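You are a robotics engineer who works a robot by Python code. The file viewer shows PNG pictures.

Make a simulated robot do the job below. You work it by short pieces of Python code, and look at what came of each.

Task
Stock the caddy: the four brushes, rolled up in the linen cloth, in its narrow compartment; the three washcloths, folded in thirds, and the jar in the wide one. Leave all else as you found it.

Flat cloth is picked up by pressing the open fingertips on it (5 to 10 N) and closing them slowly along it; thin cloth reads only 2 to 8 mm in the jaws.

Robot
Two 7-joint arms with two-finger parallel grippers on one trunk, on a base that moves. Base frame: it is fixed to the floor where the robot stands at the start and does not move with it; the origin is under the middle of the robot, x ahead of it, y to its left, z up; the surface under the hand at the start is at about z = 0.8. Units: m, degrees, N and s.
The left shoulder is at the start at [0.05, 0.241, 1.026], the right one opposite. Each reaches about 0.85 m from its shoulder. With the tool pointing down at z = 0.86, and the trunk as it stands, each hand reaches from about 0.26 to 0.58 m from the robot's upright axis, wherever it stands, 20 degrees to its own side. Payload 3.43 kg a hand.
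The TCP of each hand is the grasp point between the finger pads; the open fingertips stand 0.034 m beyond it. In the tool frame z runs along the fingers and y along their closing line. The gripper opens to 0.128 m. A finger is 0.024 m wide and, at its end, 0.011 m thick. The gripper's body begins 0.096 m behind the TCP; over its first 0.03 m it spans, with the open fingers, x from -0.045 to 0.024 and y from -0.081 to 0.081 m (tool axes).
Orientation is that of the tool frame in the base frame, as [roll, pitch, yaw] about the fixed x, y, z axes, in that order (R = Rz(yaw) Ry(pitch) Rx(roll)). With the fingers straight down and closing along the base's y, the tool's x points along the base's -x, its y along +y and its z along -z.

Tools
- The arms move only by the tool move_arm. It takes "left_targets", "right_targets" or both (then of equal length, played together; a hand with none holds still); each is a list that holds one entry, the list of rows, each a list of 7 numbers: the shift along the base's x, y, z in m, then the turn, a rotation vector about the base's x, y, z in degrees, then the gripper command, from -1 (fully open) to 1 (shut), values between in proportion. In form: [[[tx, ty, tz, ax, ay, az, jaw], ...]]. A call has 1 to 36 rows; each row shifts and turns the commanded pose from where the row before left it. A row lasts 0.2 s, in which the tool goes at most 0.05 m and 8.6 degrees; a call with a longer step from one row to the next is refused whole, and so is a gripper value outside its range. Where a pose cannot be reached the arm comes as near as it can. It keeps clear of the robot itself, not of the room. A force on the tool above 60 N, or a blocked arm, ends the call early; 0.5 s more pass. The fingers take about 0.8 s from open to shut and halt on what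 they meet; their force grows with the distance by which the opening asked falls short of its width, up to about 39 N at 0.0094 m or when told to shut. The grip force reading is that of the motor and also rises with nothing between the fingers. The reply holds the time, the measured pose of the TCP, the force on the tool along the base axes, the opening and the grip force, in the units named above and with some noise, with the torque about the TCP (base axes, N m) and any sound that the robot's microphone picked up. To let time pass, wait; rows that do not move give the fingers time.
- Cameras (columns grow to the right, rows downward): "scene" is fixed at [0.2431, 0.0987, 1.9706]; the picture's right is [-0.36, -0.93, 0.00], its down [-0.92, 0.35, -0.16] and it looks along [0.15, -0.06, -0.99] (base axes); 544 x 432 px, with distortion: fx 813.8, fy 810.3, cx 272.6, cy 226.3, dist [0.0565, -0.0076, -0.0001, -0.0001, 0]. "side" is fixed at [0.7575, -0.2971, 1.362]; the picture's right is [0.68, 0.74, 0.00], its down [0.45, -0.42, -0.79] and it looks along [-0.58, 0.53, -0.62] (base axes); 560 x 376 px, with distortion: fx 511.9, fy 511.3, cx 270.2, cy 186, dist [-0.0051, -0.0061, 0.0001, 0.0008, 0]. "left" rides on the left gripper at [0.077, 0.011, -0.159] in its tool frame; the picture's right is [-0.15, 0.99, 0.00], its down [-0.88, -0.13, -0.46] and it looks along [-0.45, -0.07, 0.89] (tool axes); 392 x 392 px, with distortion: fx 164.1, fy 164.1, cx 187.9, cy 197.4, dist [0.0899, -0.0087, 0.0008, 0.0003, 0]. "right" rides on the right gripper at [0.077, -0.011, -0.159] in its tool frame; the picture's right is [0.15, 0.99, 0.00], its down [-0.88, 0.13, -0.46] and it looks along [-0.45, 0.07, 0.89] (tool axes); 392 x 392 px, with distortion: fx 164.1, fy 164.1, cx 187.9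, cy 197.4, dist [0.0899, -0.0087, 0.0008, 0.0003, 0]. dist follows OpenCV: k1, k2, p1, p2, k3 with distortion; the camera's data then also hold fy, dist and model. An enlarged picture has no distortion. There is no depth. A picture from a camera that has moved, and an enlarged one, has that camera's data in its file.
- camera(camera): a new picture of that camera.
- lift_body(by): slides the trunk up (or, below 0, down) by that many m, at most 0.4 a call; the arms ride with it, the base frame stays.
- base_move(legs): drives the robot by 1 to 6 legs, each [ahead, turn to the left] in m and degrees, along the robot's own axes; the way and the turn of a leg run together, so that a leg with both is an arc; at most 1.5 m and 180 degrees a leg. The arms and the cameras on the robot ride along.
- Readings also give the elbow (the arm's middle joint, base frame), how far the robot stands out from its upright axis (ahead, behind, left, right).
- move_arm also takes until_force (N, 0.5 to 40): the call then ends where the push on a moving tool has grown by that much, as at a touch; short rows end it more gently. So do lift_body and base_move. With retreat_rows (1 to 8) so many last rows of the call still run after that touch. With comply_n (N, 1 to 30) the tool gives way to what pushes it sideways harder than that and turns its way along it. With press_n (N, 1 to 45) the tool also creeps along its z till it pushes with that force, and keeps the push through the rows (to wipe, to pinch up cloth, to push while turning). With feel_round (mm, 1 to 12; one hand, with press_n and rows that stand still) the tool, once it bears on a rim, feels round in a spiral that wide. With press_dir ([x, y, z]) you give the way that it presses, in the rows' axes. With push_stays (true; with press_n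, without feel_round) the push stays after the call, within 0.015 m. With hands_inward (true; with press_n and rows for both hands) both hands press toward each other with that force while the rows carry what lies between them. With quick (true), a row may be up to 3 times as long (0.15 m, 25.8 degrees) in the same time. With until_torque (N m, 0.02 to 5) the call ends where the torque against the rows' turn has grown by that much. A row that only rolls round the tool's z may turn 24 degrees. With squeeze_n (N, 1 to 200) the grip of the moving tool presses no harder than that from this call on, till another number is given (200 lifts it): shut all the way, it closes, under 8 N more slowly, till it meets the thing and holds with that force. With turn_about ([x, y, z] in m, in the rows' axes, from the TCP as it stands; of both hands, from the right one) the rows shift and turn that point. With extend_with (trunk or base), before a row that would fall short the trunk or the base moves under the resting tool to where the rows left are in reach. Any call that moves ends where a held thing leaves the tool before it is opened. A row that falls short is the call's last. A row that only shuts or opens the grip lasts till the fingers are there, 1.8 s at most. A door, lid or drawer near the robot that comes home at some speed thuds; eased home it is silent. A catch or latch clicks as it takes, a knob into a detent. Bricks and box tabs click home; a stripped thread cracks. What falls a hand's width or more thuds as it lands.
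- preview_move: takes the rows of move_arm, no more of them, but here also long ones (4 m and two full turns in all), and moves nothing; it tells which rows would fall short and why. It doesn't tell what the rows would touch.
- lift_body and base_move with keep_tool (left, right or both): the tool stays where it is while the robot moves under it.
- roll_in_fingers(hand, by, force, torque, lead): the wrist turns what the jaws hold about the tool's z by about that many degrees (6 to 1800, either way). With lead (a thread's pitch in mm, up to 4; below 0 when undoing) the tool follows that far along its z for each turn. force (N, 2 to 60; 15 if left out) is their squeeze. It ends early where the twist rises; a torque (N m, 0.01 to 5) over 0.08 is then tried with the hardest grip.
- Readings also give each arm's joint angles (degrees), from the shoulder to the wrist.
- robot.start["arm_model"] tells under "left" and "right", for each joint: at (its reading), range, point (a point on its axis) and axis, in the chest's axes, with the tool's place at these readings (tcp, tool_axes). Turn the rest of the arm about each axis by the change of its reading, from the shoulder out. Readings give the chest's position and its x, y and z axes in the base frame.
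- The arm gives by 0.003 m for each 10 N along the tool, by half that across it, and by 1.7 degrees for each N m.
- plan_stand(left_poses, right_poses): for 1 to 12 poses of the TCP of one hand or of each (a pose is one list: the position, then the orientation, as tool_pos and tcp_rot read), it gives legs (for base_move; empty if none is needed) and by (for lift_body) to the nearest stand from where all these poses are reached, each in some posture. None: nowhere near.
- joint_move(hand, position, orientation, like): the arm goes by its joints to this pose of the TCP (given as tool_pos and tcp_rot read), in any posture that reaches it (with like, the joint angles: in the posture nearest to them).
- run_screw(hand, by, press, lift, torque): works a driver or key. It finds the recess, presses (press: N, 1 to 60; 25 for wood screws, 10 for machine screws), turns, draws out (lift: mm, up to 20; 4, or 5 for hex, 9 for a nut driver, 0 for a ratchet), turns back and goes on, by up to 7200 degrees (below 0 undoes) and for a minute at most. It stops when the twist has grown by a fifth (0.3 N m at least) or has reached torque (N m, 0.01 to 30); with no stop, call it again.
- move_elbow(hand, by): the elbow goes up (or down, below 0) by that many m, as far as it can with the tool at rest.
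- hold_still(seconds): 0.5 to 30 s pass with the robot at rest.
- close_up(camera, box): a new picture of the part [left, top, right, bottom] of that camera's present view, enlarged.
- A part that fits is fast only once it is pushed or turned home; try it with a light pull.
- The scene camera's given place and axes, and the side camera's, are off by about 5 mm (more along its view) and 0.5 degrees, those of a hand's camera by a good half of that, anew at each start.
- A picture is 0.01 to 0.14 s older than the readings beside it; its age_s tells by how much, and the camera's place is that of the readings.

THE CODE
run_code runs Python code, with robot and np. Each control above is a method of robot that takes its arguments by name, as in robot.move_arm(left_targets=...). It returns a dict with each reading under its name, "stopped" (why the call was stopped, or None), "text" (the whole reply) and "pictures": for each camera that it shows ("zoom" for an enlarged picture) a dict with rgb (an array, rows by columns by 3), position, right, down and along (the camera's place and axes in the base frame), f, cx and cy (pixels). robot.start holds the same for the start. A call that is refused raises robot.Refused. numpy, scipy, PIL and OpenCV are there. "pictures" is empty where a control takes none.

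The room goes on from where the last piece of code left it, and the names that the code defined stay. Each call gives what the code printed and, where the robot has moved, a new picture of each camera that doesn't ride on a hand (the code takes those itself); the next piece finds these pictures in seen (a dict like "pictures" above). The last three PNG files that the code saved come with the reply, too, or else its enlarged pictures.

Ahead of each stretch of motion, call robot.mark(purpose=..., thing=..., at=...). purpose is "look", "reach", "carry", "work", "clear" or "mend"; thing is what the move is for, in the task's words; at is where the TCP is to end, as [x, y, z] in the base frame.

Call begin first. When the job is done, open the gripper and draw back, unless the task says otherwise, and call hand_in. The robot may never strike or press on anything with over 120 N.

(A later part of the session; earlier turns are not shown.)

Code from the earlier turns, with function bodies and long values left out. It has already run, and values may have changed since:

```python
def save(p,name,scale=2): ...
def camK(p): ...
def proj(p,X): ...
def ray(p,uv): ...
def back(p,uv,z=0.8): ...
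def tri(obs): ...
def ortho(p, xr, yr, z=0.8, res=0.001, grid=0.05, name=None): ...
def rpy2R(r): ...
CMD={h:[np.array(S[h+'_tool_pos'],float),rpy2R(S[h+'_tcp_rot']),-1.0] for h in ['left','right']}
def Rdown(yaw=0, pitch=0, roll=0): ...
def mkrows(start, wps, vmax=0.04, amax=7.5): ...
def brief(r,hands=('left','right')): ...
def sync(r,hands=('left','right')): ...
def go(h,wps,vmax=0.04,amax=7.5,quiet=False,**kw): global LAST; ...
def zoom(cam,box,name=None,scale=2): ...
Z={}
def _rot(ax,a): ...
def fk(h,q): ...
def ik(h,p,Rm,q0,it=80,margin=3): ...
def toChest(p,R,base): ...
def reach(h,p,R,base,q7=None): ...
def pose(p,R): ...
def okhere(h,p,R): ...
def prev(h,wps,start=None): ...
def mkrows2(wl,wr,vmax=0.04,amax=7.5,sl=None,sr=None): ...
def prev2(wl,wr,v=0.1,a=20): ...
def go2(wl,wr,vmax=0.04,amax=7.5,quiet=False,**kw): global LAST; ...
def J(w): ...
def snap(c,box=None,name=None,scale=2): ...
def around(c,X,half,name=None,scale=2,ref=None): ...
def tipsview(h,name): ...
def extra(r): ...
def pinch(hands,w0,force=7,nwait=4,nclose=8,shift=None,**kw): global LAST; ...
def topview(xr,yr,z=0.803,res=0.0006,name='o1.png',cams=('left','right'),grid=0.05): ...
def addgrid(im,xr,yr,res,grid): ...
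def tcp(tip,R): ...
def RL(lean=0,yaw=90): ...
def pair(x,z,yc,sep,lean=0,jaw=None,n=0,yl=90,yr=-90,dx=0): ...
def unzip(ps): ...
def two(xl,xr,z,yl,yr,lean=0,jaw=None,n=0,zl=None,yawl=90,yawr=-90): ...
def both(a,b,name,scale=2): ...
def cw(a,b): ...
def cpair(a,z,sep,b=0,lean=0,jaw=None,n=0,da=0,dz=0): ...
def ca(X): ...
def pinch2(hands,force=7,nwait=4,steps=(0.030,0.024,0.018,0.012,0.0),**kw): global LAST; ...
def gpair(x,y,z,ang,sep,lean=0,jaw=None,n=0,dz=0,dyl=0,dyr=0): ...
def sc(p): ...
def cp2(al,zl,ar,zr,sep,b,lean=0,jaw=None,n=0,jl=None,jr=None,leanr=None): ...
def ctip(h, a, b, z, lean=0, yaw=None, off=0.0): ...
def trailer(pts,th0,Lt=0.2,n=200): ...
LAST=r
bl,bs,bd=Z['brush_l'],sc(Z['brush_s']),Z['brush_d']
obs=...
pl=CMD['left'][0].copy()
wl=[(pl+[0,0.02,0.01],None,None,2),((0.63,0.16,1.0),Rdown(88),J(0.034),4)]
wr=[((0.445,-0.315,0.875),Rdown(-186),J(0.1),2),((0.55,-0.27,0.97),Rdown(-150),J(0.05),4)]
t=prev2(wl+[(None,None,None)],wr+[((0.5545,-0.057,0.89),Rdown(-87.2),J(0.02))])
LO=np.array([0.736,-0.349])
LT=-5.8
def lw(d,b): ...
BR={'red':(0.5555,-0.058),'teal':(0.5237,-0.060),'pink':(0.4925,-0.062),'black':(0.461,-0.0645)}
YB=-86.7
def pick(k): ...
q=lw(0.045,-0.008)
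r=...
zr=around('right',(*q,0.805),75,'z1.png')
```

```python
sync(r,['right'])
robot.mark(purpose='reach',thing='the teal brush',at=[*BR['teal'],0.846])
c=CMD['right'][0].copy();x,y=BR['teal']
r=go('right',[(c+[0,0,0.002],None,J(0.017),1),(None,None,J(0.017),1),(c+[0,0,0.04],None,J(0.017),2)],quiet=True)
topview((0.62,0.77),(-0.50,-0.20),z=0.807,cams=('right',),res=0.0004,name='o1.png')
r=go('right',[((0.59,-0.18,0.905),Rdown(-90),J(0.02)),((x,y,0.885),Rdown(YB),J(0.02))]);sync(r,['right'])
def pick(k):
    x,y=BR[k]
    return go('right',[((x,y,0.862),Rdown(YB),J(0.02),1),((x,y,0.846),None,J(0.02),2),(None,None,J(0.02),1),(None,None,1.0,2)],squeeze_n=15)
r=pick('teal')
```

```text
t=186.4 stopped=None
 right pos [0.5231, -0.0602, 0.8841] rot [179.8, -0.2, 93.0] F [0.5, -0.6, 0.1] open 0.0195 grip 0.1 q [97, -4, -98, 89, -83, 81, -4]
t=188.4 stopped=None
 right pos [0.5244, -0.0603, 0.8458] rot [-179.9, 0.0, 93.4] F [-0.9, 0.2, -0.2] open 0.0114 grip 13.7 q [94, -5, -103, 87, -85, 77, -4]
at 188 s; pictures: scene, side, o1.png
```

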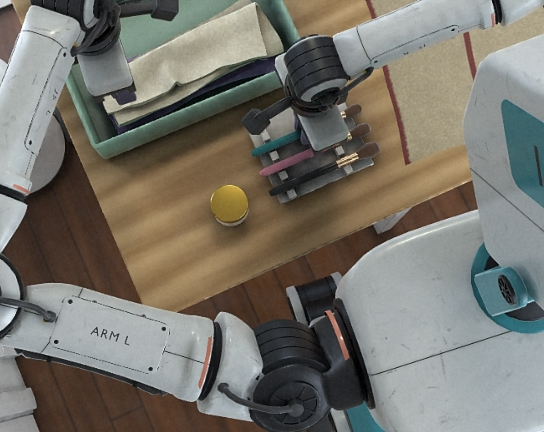

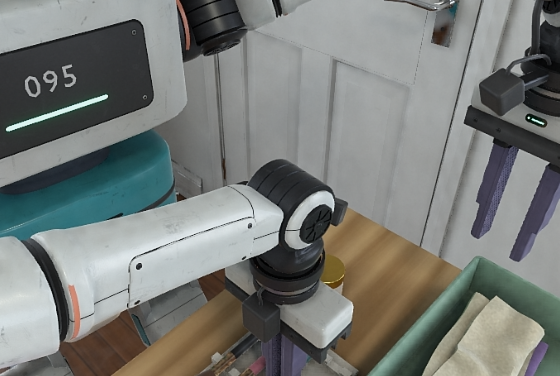

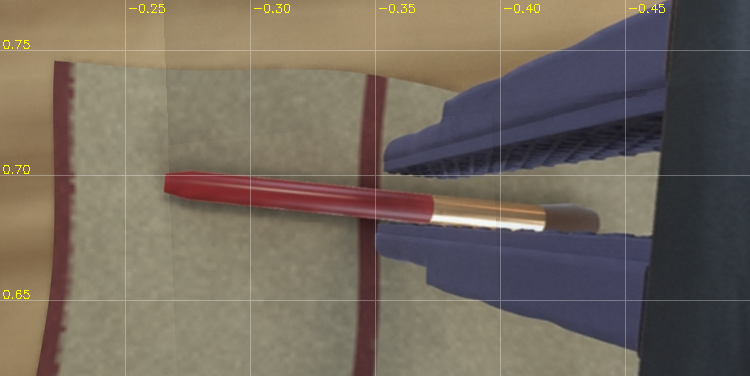

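```python
def carry(k,d,flip,zt):
    x,y=BR[k];q=lw(d,0.008 if flip else -0.008)
    robot.mark(purpose='carry',thing='the %s brush, onto the linen cloth'%k,at=[*q,zt])
    yf=-90+LT-(180 if flip else 0)
    if flip:
        wps=[((x,y,0.885),None,1,2),((x+0.015,-0.13,0.915),Rdown(YB-45),1),((0.5*(x+q[0])+0.01,-0.25,0.915),Rdown(YB-120),1),((*q,0.878),Rdown(yf),1),((*q,zt),None,1,3)]
    else:
        wps=[((x,y,0.885),None,1,2),((0.5*(x+q[0]),-0.20,0.905),Rdown(-91),1),((*q,0.878),Rdown(yf),1),((*q,zt),None,1,3)]
    t=prev('right',wps)
    assert 'every row' in t,t
    r=go('right',wps,amax=8.4);sync(r,['right']);return r
def letgo():
    c=CMD['right'][0].copy()
    return go('right',[(c+[0,0,0.001],None,J(0.017),1),(None,None,J(0.017),1),(c+[0,0,0.045],None,J(0.017),2)],quiet=True)
r=carry('teal',0.074,True,0.8368)
robot.mark(purpose='reach',thing='the black brush',at=[*BR['black'],0.846])
r=letgo()
topview((0.60,0.77),(-0.50,-0.20),z=0.807,cams=('right',),res=0.0004,name='o1.png')
```

```text
t=194.7 stopped=None
 right pos [0.6634, -0.3342, 0.8371] rot [-179.6, 0.1, -95.9] F [-1.4, 0.8, 0.4] open 0.0114 grip 12.9 q [101, 29, -116, 85, -78, 70, 145]
at 196 s; pictures: scene, side, o1.png
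```

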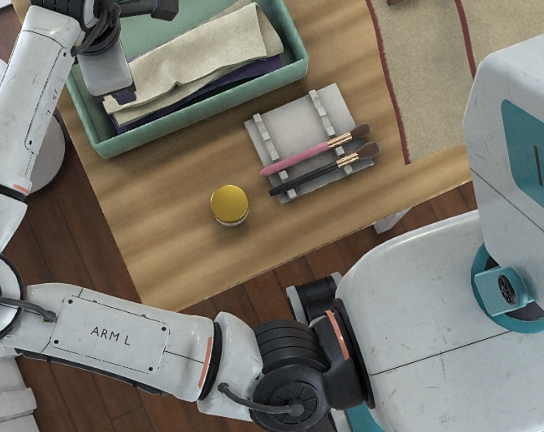

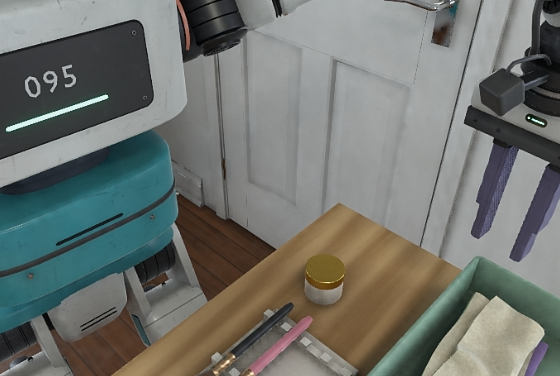

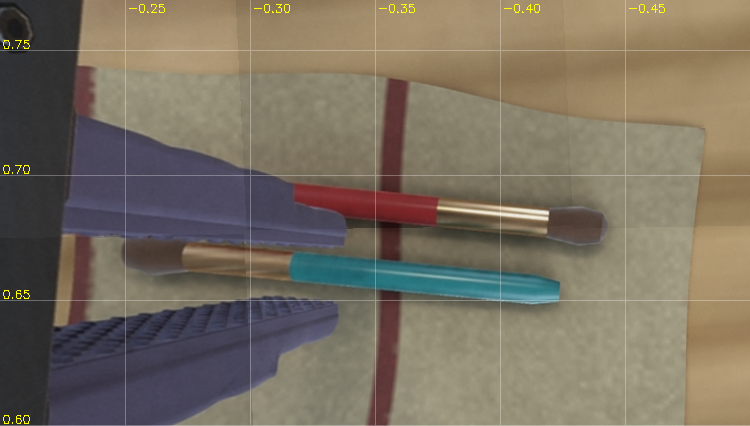

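```python
LO=np.array([0.7355,-0.354])
x,y=BR['black']
wps=[((0.59,-0.25,0.915),Rdown(YB-120),J(0.02)),((0.50,-0.12,0.905),Rdown(YB-40),J(0.02)),((x,y,0.885),Rdown(YB),J(0.02))]
t=prev('right',wps+[((x,y,0.846),None,None)]);print(t)
assert 'every row' in t
r=go('right',wps,amax=8.4);sync(r,['right'])
r=pick('black');assert 0.009<r['right_opening']<0.014
r=carry('black',0.102,False,0.838)
robot.mark(purpose='reach',thing='the pink brush',at=[*BR['pink'],0.846])
r=letgo()
ims1=topview((0.58,0.77),(-0.50,-0.20),z=0.807,cams=('right',),res=0.0004,name='o1.png')
```

```text
every row is in reach
t=201.1 stopped=None
 right pos [0.461, -0.0631, 0.8853] rot [179.9, 0.1, 93.5] F [0.5, 1.4, 1.0] open 0.0205 grip 0.0 q [99, -5, -98, 100, -83, 80, 8]
t=203.3 stopped=None
 right pos [0.4605, -0.0651, 0.8458] rot [-180.0, 0.0, 93.2] F [-2.7, 2.1, -0.4] open 0.0114 grip 14.5 q [95, -5, -102, 100, -87, 76, 8]
t=206.8 stopped=None
 right pos [0.6332, -0.3522, 0.8381] rot [179.9, 0.0, 83.9] F [-2.0, 2.4, 0.5] open 0.0114 grip 13.5 q [94, 38, -106, 94, -88, 77, -31]
at 208 s; pictures: scene, side, o1.png
```

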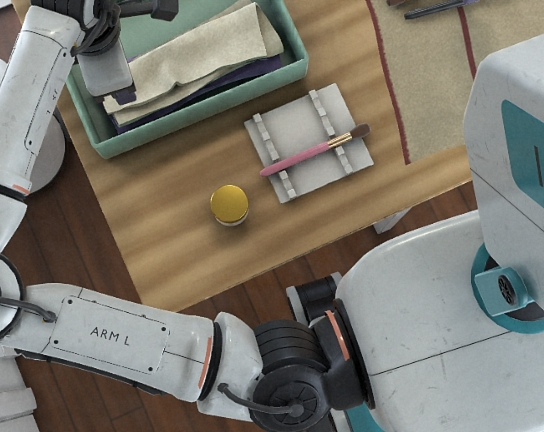

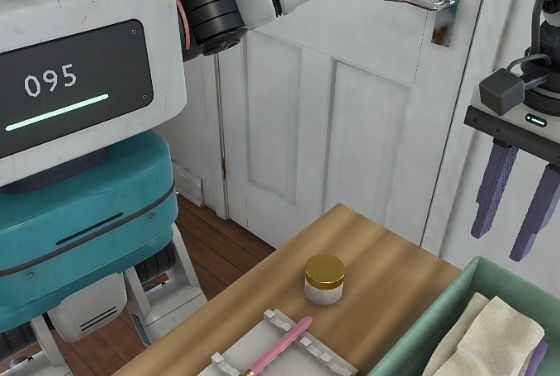

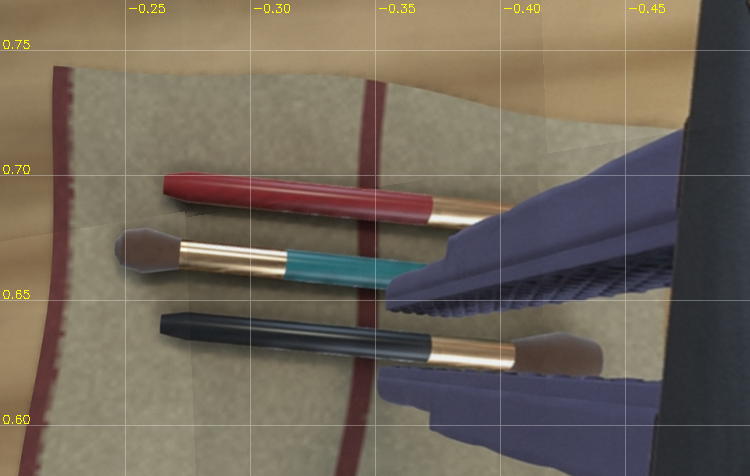

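```python
x,y=BR['pink']
r=go('right',[((0.56,-0.19,0.90),Rdown(-90),J(0.02)),((x,y,0.885),Rdown(YB),J(0.02))]);sync(r,['right'])
r=pick('pink');assert 0.009<r['right_opening']<0.014
r=carry('pink',0.130,True,0.8375)
robot.mark(purpose='clear',thing='the pink brush',at=[0.607,-0.33,0.885])
r=letgo()
topview((0.56,0.77),(-0.50,-0.20),z=0.807,cams=('right',),res=0.0004,name='o1.png')
```

```text
t=210.2 stopped=None
 right pos [0.4917, -0.0616, 0.8846] rot [180.0, 0.3, 93.5] F [-0.4, 0.0, -0.5] open 0.0205 grip 0.1 q [98, -5, -98, 94, -82, 81, 2]
t=212.1 stopped=None
 right pos [0.4926, -0.0623, 0.8459] rot [179.8, -0.2, 93.5] F [0.3, -0.2, 0.5] open 0.0114 grip 15.4 q [95, -5, -102, 94, -86, 77, 2]
t=218.4 stopped=None
 right pos [0.6067, -0.333, 0.8383] rot [179.8, -0.4, -95.5] F [-1.1, 0.8, 0.2] open 0.0114 grip 15.2 q [104, 34, -118, 100, -82, 69, 154]
at 220 s; pictures: scene, side, o1.png
```

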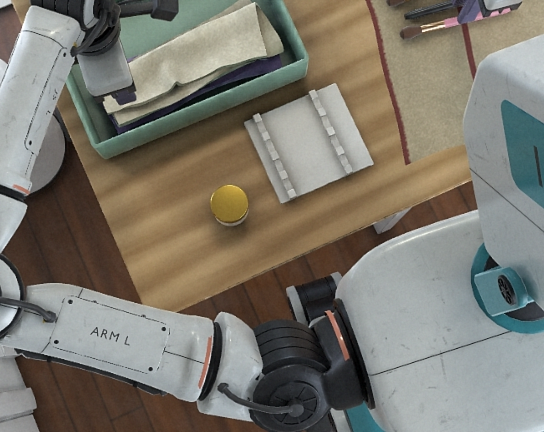

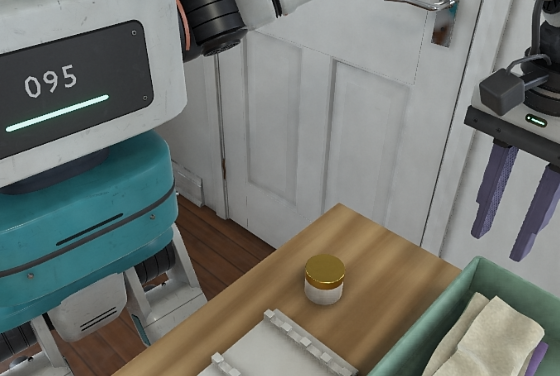

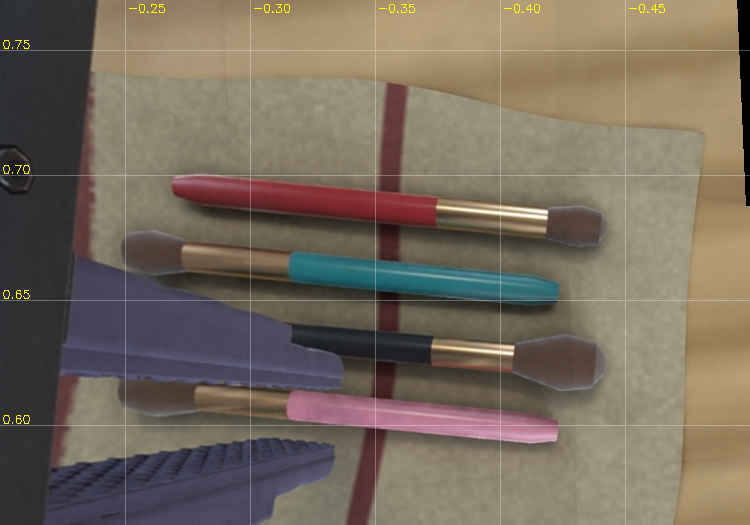

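```python
sync(LAST,['right'])
robot.mark(purpose='work',thing='the four brushes, gathered on the linen',at=[0.647,-0.344,0.839])
Rg=Rdown(-275.8)
r=go('right',[((0.647,-0.344,0.872),Rg,J(0.116),4),((0.647,-0.344,0.8385),None,None,3)])
c=CMD['right'][0].copy()
wps=[(c+[0,0,0.0002*((i%2)*2-1)],None,J(w),1) for i,w in enumerate([0.106,0.098,0.090,0.082,0.074,0.066,0.059,0.053])]+[(c,None,J(0.053),2)]
r=go('right',wps)
topview((0.56,0.77),(-0.50,-0.20),z=0.807,cams=('right',),res=0.0004,name='o1.png')
```

```text
t=221.3 stopped=None
 right pos [0.6472, -0.3446, 0.8377] rot [180.0, 0.0, -95.4] F [-1.9, 1.8, 1.0] open 0.1157 grip 0.1 q [102, 32, -117, 90, -79, 70, 146]
t=226.5 stopped=None
 right pos [0.6472, -0.3446, 0.8381] rot [180.0, 0.0, -95.4] F [-3.1, 0.4, -0.4] open 0.0526 grip 0.1 q [102, 32, -117, 90, -79, 70, 146]
at 227 s; pictures: scene, side, o1.png
```

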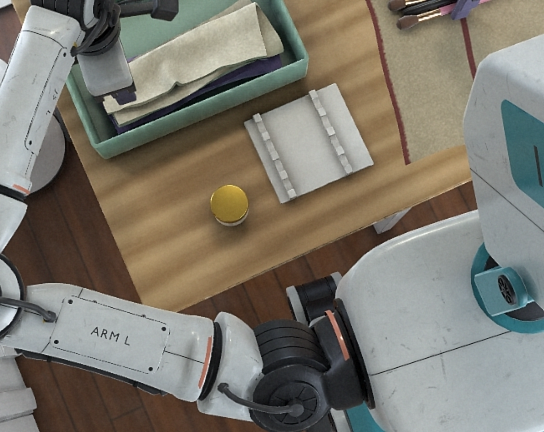

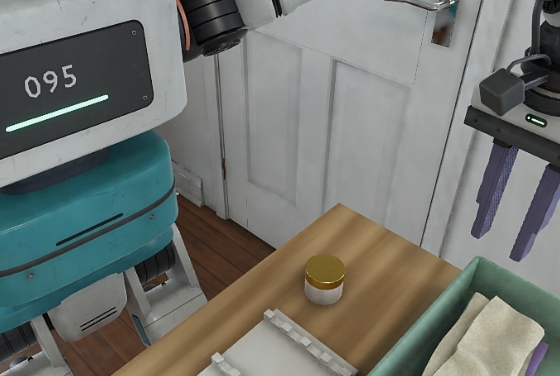

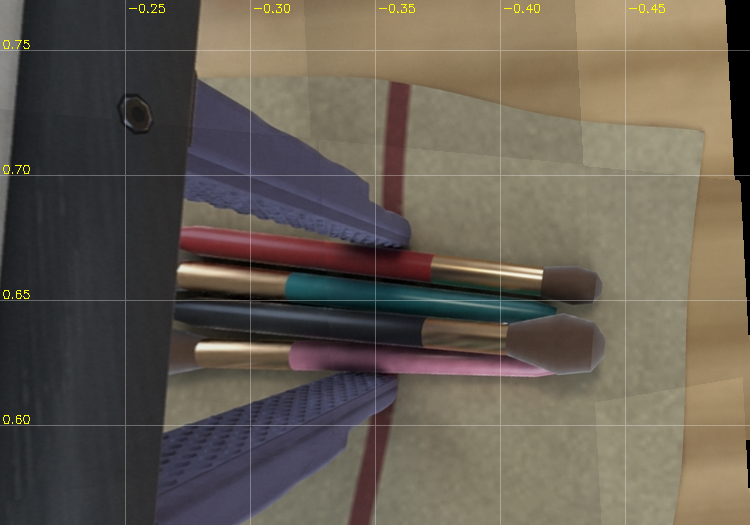

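```python
robot.mark(purpose='reach',thing='the linen cloth, its far corners',at=[0.717,-0.237,0.836])
c=CMD['right'][0].copy()
wl=[(None,None,None,1),((0.64,0.10,0.99),Rdown(87),None,2),((0.70,-0.17,0.93),Rdown(85),J(0.035),7),((0.717,-0.238,0.875),Rdown(86),J(0.035),3)]
wr=[(c+[0,0,0.001],None,J(0.059),1),(c+[0,0,0.05],None,J(0.059),2),((0.692,-0.463,0.89),Rdown(-275),J(0.035),7),((0.693,-0.463,0.875),Rdown(-275),J(0.035),3)]
t=prev2(wl+[((0.717,-0.238,0.835),None,None)],wr+[((0.693,-0.463,0.835),None,None)]);print(t)
if 'every row' in t:
    r=go2(wl,wr);sync(r)
    topview((0.58,0.78),(-0.50,-0.20),z=0.802,res=0.0004,name='o1.png',grid=0.02)
```

```text
left hand would fall short: row 13 (row 13: the arm would meet the robot's body; short by 0.004 m and 0.0 degrees; no clear posture reaches the last pose from here; it does with the base 0.1 m ahead and 0.0 to the left; it does with the tool turned by [-1.0, -15.0, 0.0] degrees about the base axes; with extend_with the robot looks for a place from which the rows are in reach)
at 227 s; pictures: scene, side
```

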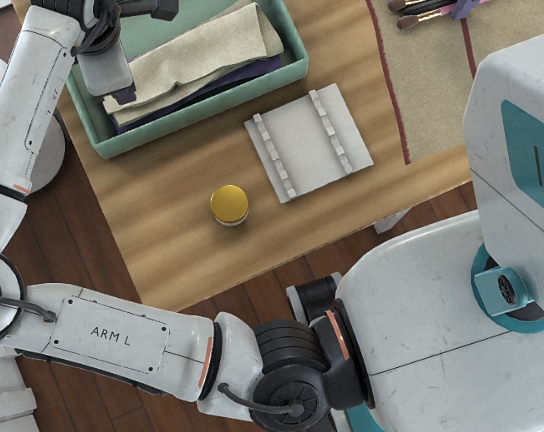

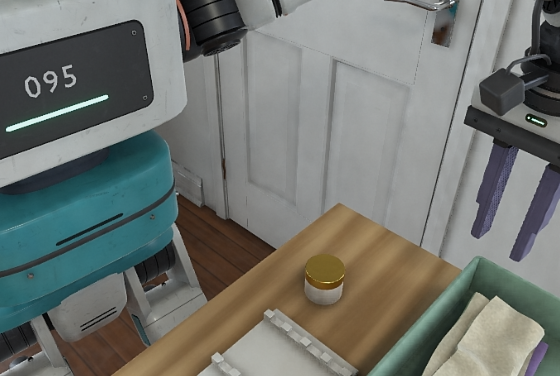

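```python
r=go('right',[(c+[0,0,0.001],None,J(0.059),1),(c+[0,0,0.05],None,J(0.059),2)],quiet=True)
r=robot.base_move(legs=[[0,-11]]);sync(r);LAST=r;extra(r);print(r['robot x, y, heading'])
wl=[((0.70,-0.17,0.93),Rdown(84),J(0.035),6),((0.717,-0.238,0.875),Rdown(86),J(0.035),3)]
wr=[((0.68,-0.46,0.89),Rdown(-277),J(0.035),6),((0.693,-0.463,0.875),Rdown(-275),J(0.035),3)]
t=prev2(wl+[((0.717,-0.238,0.835),None,None)],wr+[((0.693,-0.463,0.835),None,None)]);print(t)
if 'every row' in t:
    r=go2(wl,wr);sync(r)
    topview((0.58,0.78),(-0.50,-0.20),z=0.802,res=0.0004,name='o1.png',grid=0.02)
```

```text
[0.1542, -0.1413, -13.8]
every row is in reach
t=231.4 stopped=None
 left pos [0.7172, -0.2387, 0.8751] rot [-179.9, 0.1, -94.3] F [0.1, 0.2, -0.7] open 0.0345 grip 0.1 q [100, 4, -114, 56, -69, 77, -33]
 right pos [0.6926, -0.4633, 0.8751] rot [-179.9, 0.0, -94.9] F [0.7, 1.1, -0.1] open 0.0346 grip 0.0 q [98, 20, -111, 58, -74, 79, 115]
['stops so far: 1']
at 231 s; pictures: scene, side, o1.png
```

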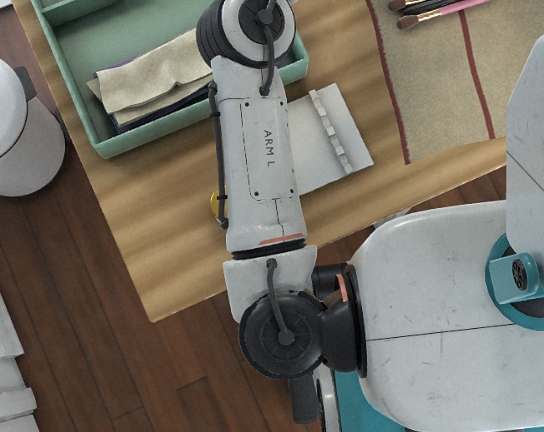

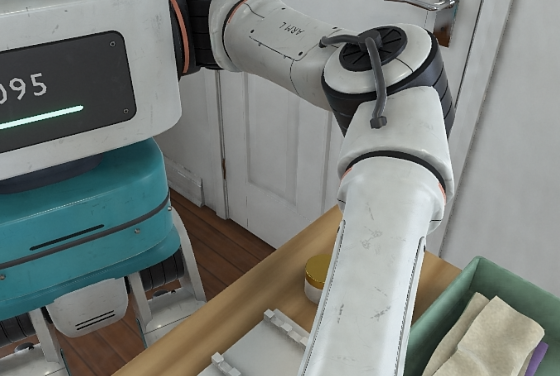

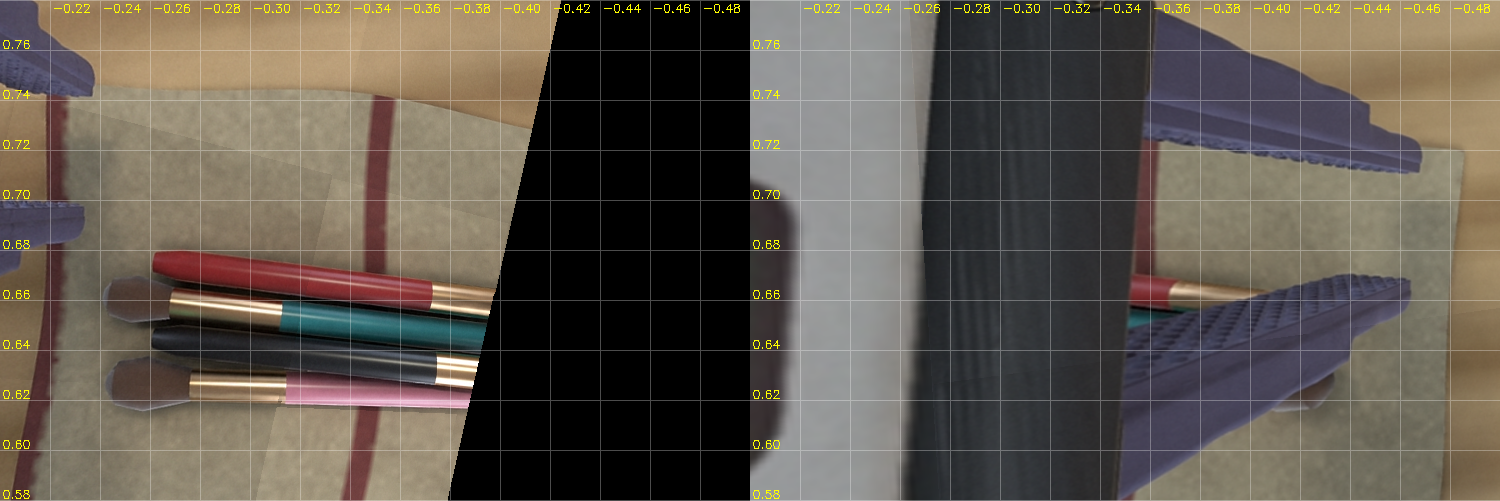

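```python
r=go2([((0.7205,-0.2345,0.85),Rdown(87),J(0.035),1),((0.7205,-0.2345,0.838),None,None,2)],[((0.6945,-0.466,0.85),Rdown(-276),J(0.035),1),((0.6945,-0.466,0.838),None,None,2)],squeeze_n=200)
T={h+'_targets':[[[0,0,0,0,0,0,J(0.035)] for _ in range(4)]+[[0,0,0,0,0,0,J(w)] for w in (0.029,0.023,0.017,0.012,0.0,0.0)]] for h in ('left','right')}
r=robot.move_arm(**T,press_n=7)
for h in ('left','right'): CMD[h][2]=1.0
sync(r);LAST=r;brief(r);extra(r)
zl=around('left',(0.715,-0.245,0.805),45);zr=around('right',(0.69,-0.47,0.805),45)
both(zl,zr,'z1.png',1.7)
```

```text
t=232.4 stopped=None
 left pos [0.7203, -0.2344, 0.8383] rot [-179.9, 0.1, -92.8] F [0.6, -1.2, -0.5] open 0.0345 grip 0.0 q [96, 4, -115, 55, -70, 74, -32]
 right pos [0.6941, -0.4663, 0.8376] rot [179.9, 0.0, -96.0] F [-0.1, 1.0, 0.4] open 0.0346 grip 0.0 q [94, 20, -112, 55, -75, 76, 115]
['stops so far: 1']
t=235.7 stopped=None
 left pos [0.7212, -0.2355, 0.8391] rot [-179.7, -0.5, -92.7] F [2.5, -3.4, 7.7] open 0.0020 grip 39.7 q [96, 4, -115, 55, -71, 73, -32]
 right pos [0.6942, -0.4656, 0.8353] rot [-179.8, 0.1, -96.1] F [-1.2, -0.1, 7.4] open 0.0018 grip 38.4 q [94, 20, -112, 55, -75, 75, 115]
at 236 s; pictures: scene, side, z1.png
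```

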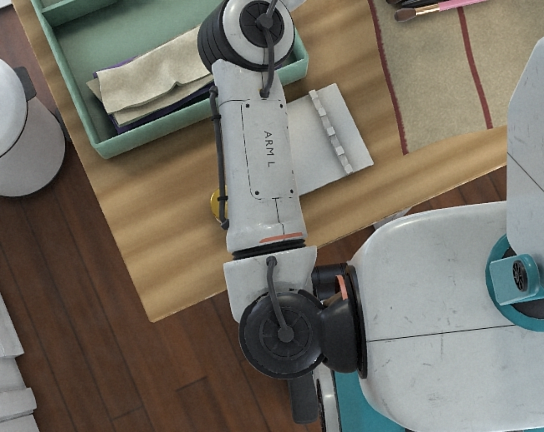

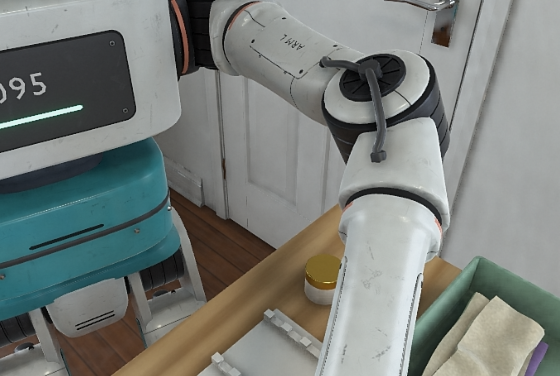

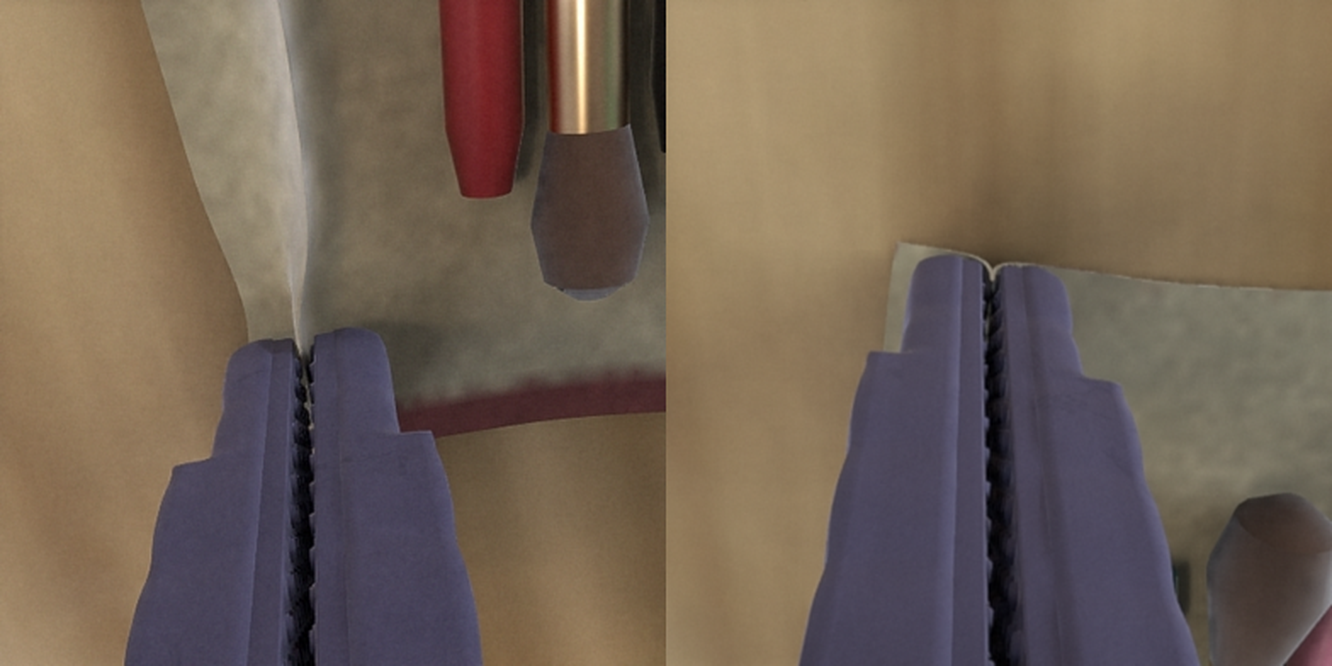

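```python
robot.mark(purpose='work',thing='the linen cloth, folded over the brushes',at=[0.585,-0.336,0.855])
M0=np.array([0.7077,-0.3505]);ANG=-6.7;UD=np.array([np.cos(np.radians(ANG)),np.sin(np.radians(ANG))])
def lpair(d,h,lean,sep=0.228,jaw=None,n=0):
    c=M0-d*UD
    return gpair(c[0],c[1],0.80+h,ANG,sep,lean,jaw,n,dyl=2,dyr=-180)
ps=[lpair(0.005,0.018,2,0.230,n=2),lpair(0.028,0.035,8,n=3),lpair(0.062,0.038,15,n=3)]
t=prev2(*unzip(ps+[lpair(0.11,0.022,28)]));print(t)
r=go2(*unzip(ps))
topview((0.54,0.76),(-0.50,-0.20),z=0.81,res=0.0004,name='o1.png',grid=0.02)
zs=zoom('scene',[365,0,505,80],'z1.png',2)
```

```text
every row is in reach
t=237.7 stopped=None
 left pos [0.65, -0.2275, 0.8651] rot [-165.6, 0.1, -94.7] F [-0.1, -1.6, -2.2] open 0.0020 grip 38.6 q [109, 11, -120, 93, -87, 63, -1]
 right pos [0.6243, -0.4557, 0.8672] rot [-165.3, -0.1, -96.7] F [0.7, 0.2, -0.1] open 0.0018 grip 38.8 q [105, 39, -116, 99, -93, 63, 143]
['stops so far: 1']
at 238 s; pictures: scene, side, o1.png, z1.png
```

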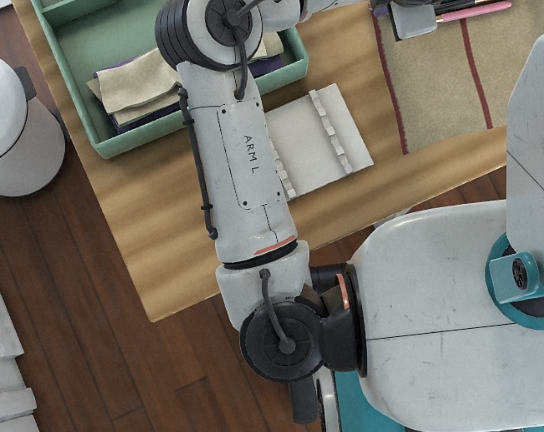

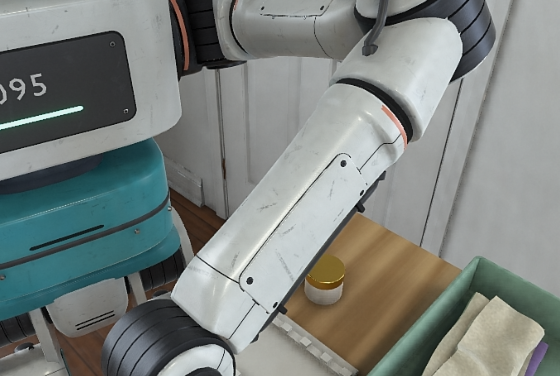

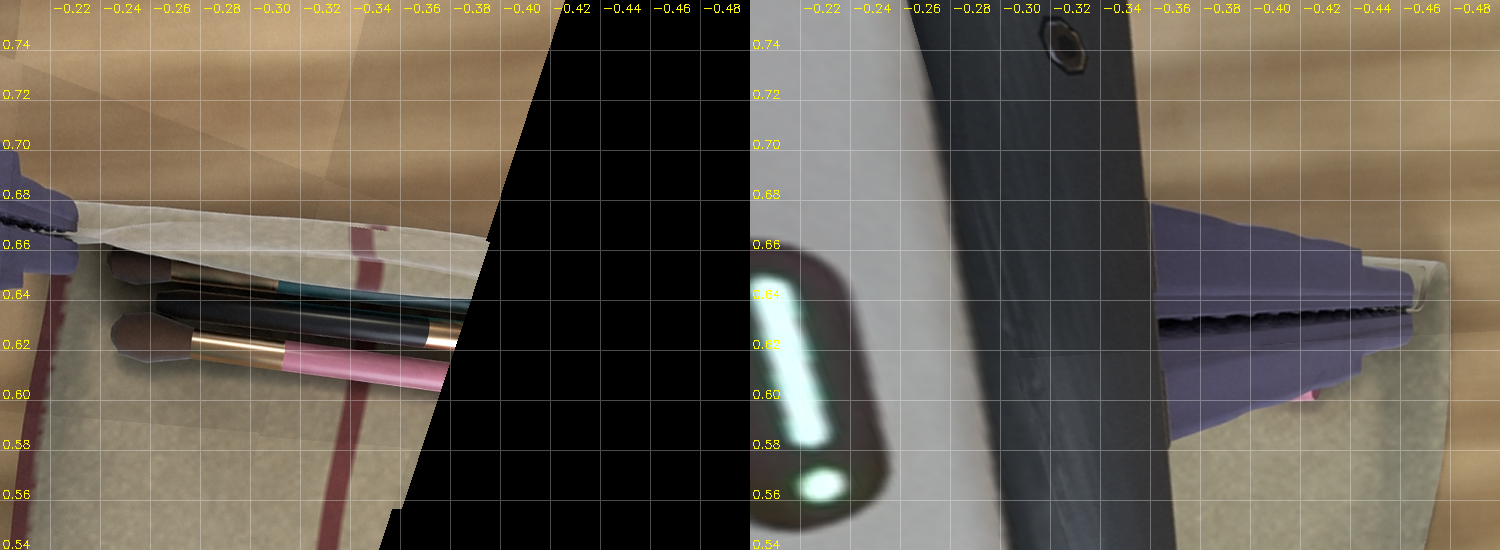

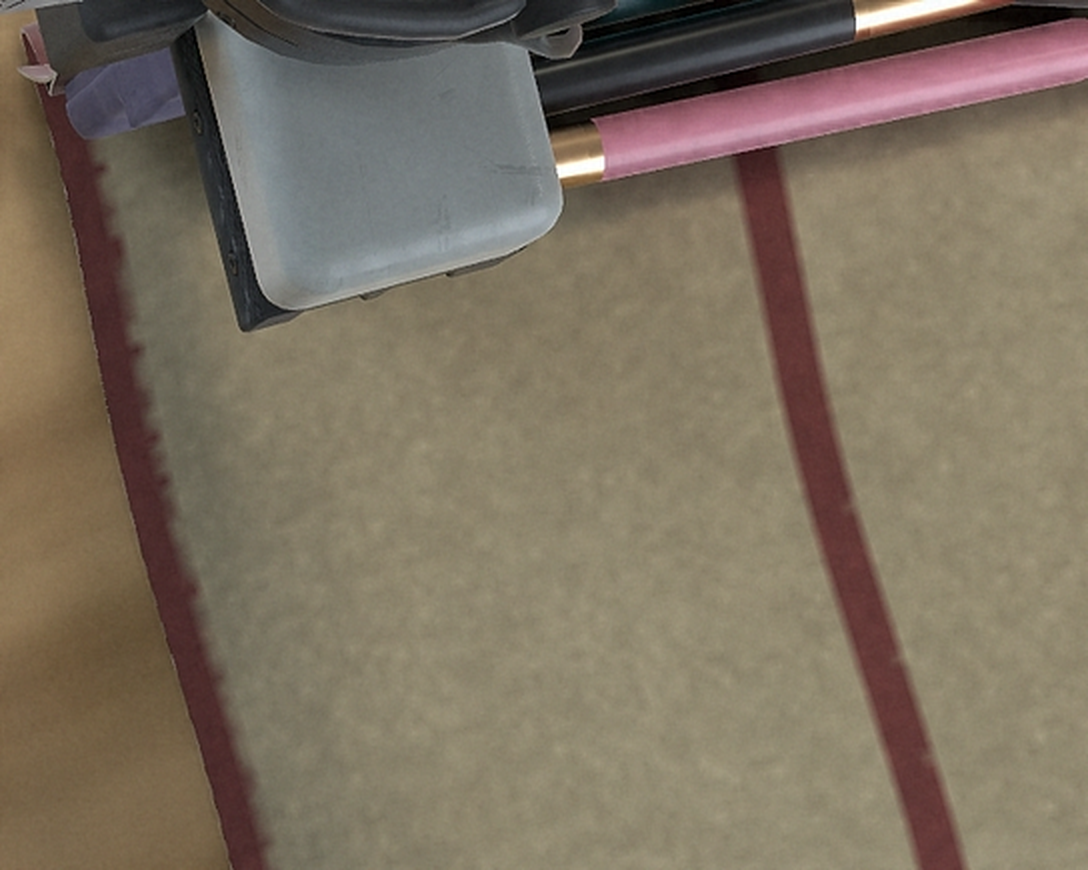

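```python
ps=[lpair(0.095,0.032,22,n=3),lpair(0.128,0.026,28,n=3)]
t=prev2(*unzip(ps));print(t)
r=go2(*unzip(ps))
topview((0.50,0.72),(-0.50,-0.18),z=0.81,res=0.0004,name='o1.png',grid=0.02)
zs=zoom('scene',[365,0,505,100],'z1.png',2)
```

```text
every row is in reach
t=239.4 stopped=None
 left pos [0.5773, -0.2193, 0.8506] rot [-152.4, -0.6, -94.8] F [-1.7, -2.8, -1.6] open 0.0020 grip 39.2 q [114, 4, -125, 115, -108, 63, 34]
 right pos [0.5517, -0.4477, 0.852] rot [-152.4, 0.2, -96.8] F [0.3, 0.6, -1.0] open 0.0018 grip 38.7 q [101, 53, -117, 127, -124, 62, 167]
['stops so far: 1']
at 240 s; pictures: scene, side, o1.png, z1.png
```

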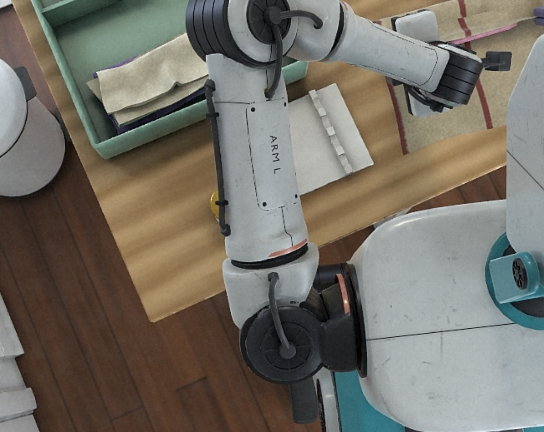

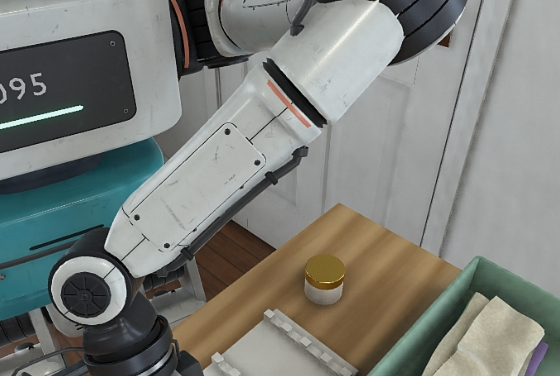

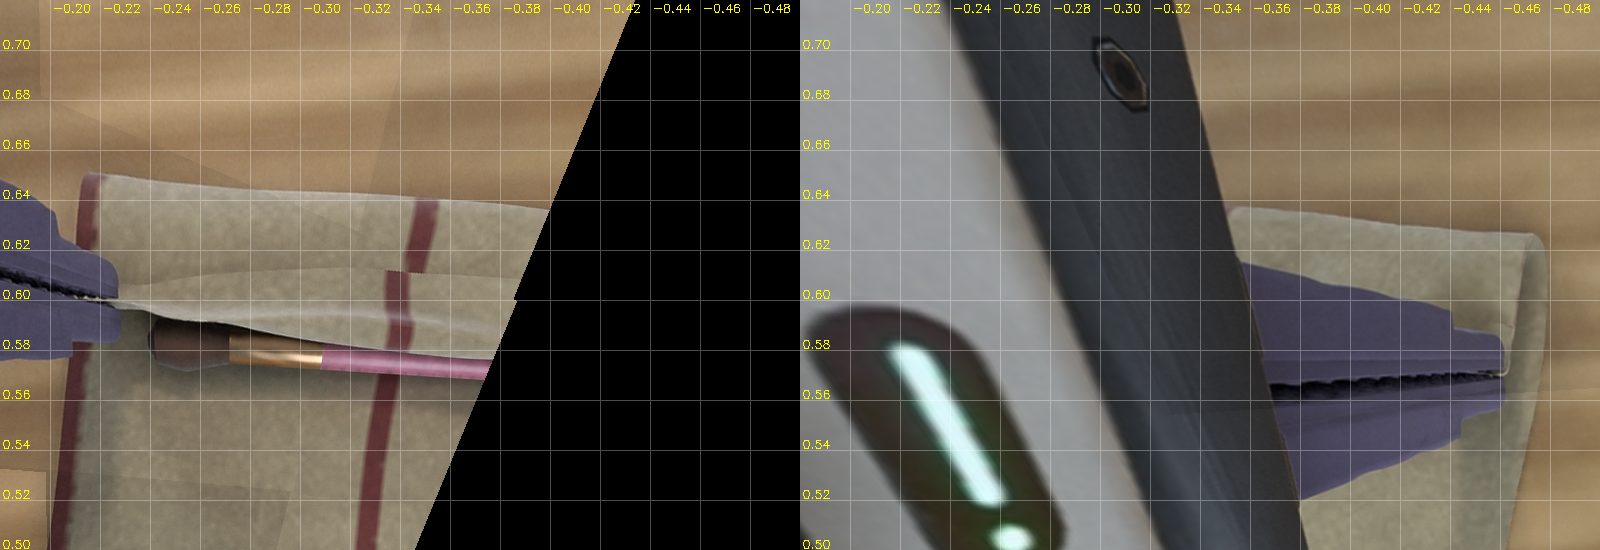

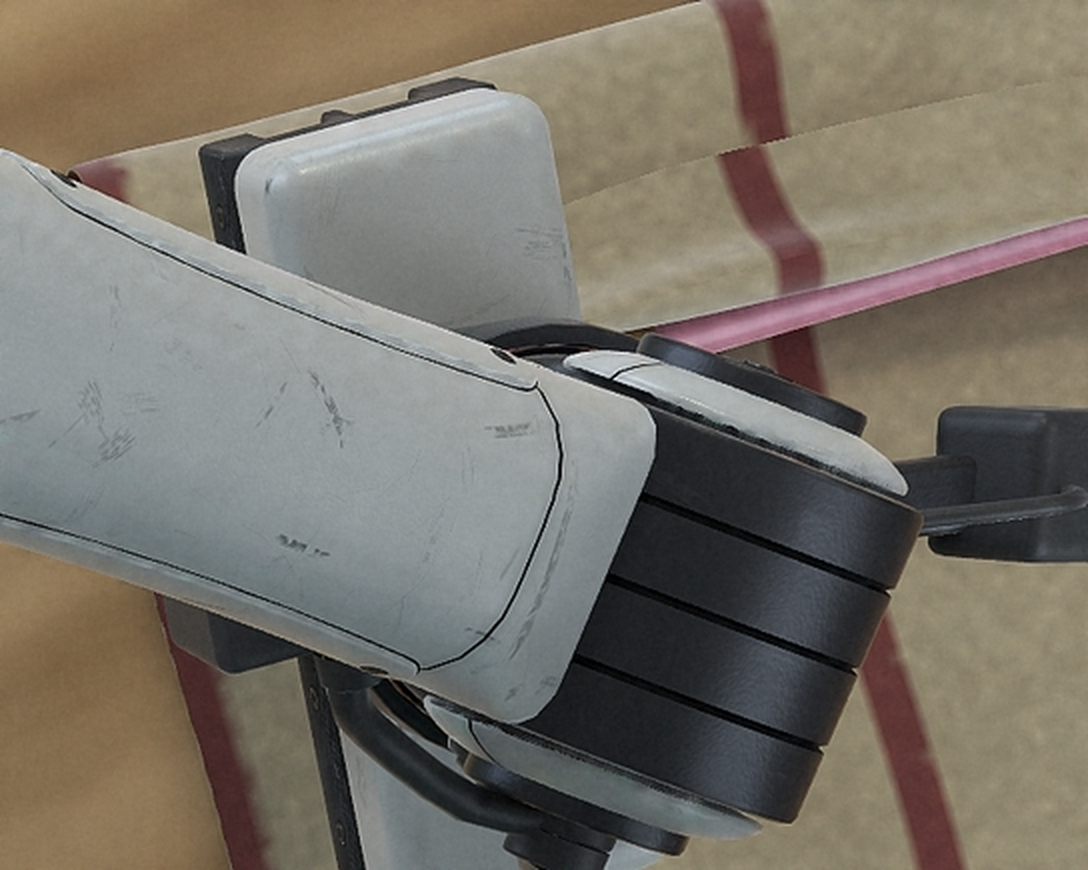

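```python
sync(LAST)
ps=[lpair(0.150,0.020,18,0.229,n=3),lpair(0.166,0.011,8,0.230,n=2),lpair(0.165,0.005,3,0.231,n=2)]
t=prev2(*unzip(ps));print(t)
r=go2(*unzip(ps))
topview((0.48,0.70),(-0.50,-0.18),z=0.808,res=0.0004,name='o1.png',grid=0.02)
zs=zoom('scene',[375,0,515,112],'z1.png',2)
```

```text
every row is in reach
t=241.4 stopped=None
 left pos [0.5557, -0.2164, 0.8426] rot [-176.8, 0.0, -94.6] F [-0.3, -0.2, 5.9] open 0.0020 grip 39.2 q [107, 12, -118, 103, -81, 63, 4]
 right pos [0.5286, -0.445, 0.8388] rot [-176.7, -0.1, -96.5] F [-1.8, 1.8, -1.0] open 0.0018 grip 39.0 q [102, 46, -115, 111, -91, 70, 147]
['stops so far: 1']
at 241 s; pictures: scene, side, o1.png, z1.png
```

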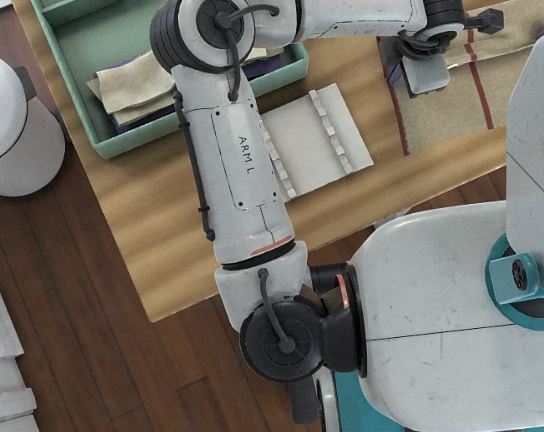

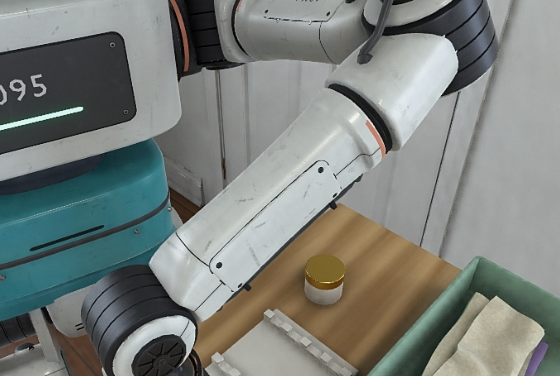

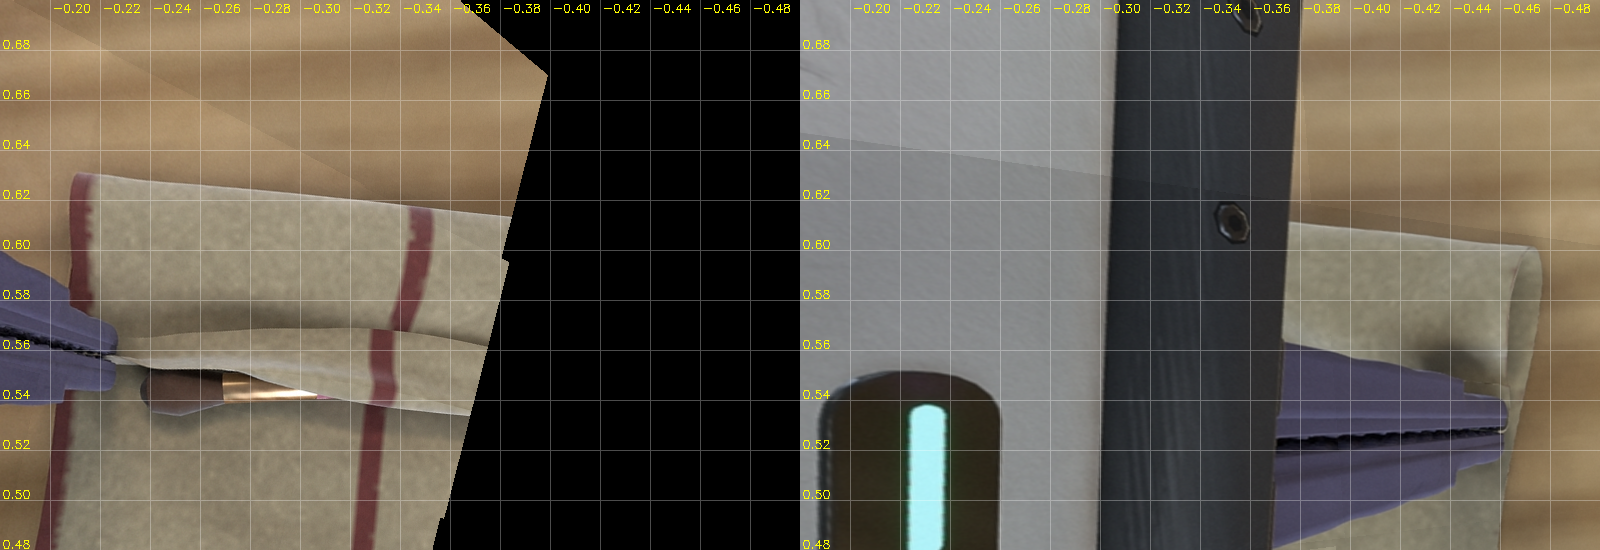

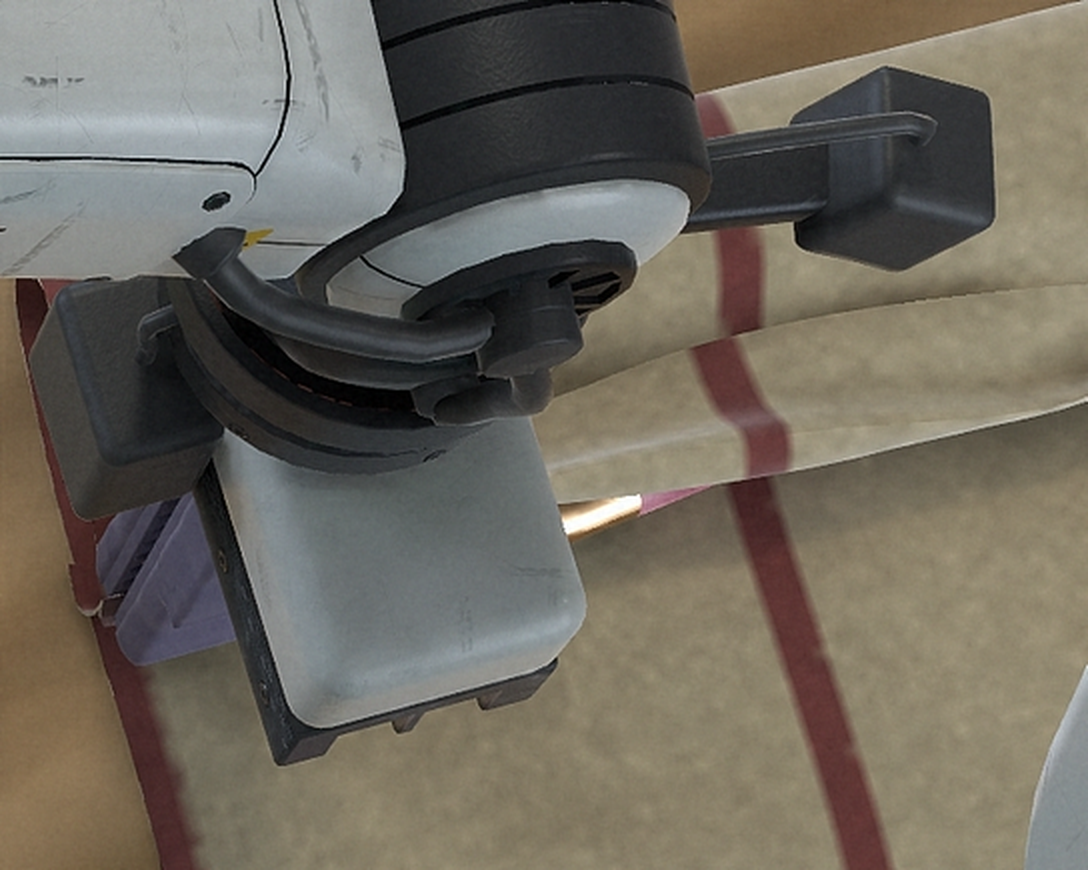

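```python
a=around('side',(0.55,-0.33,0.81),90,'a.png',2)
b=around('scene',(0.55,-0.33,0.81),90,'b.png',2)
l=snap('left');r_=snap('right');both(l,r_,'c.png',2)
```

```text
at 241 s; pictures: a.png, b.png, c.png
```

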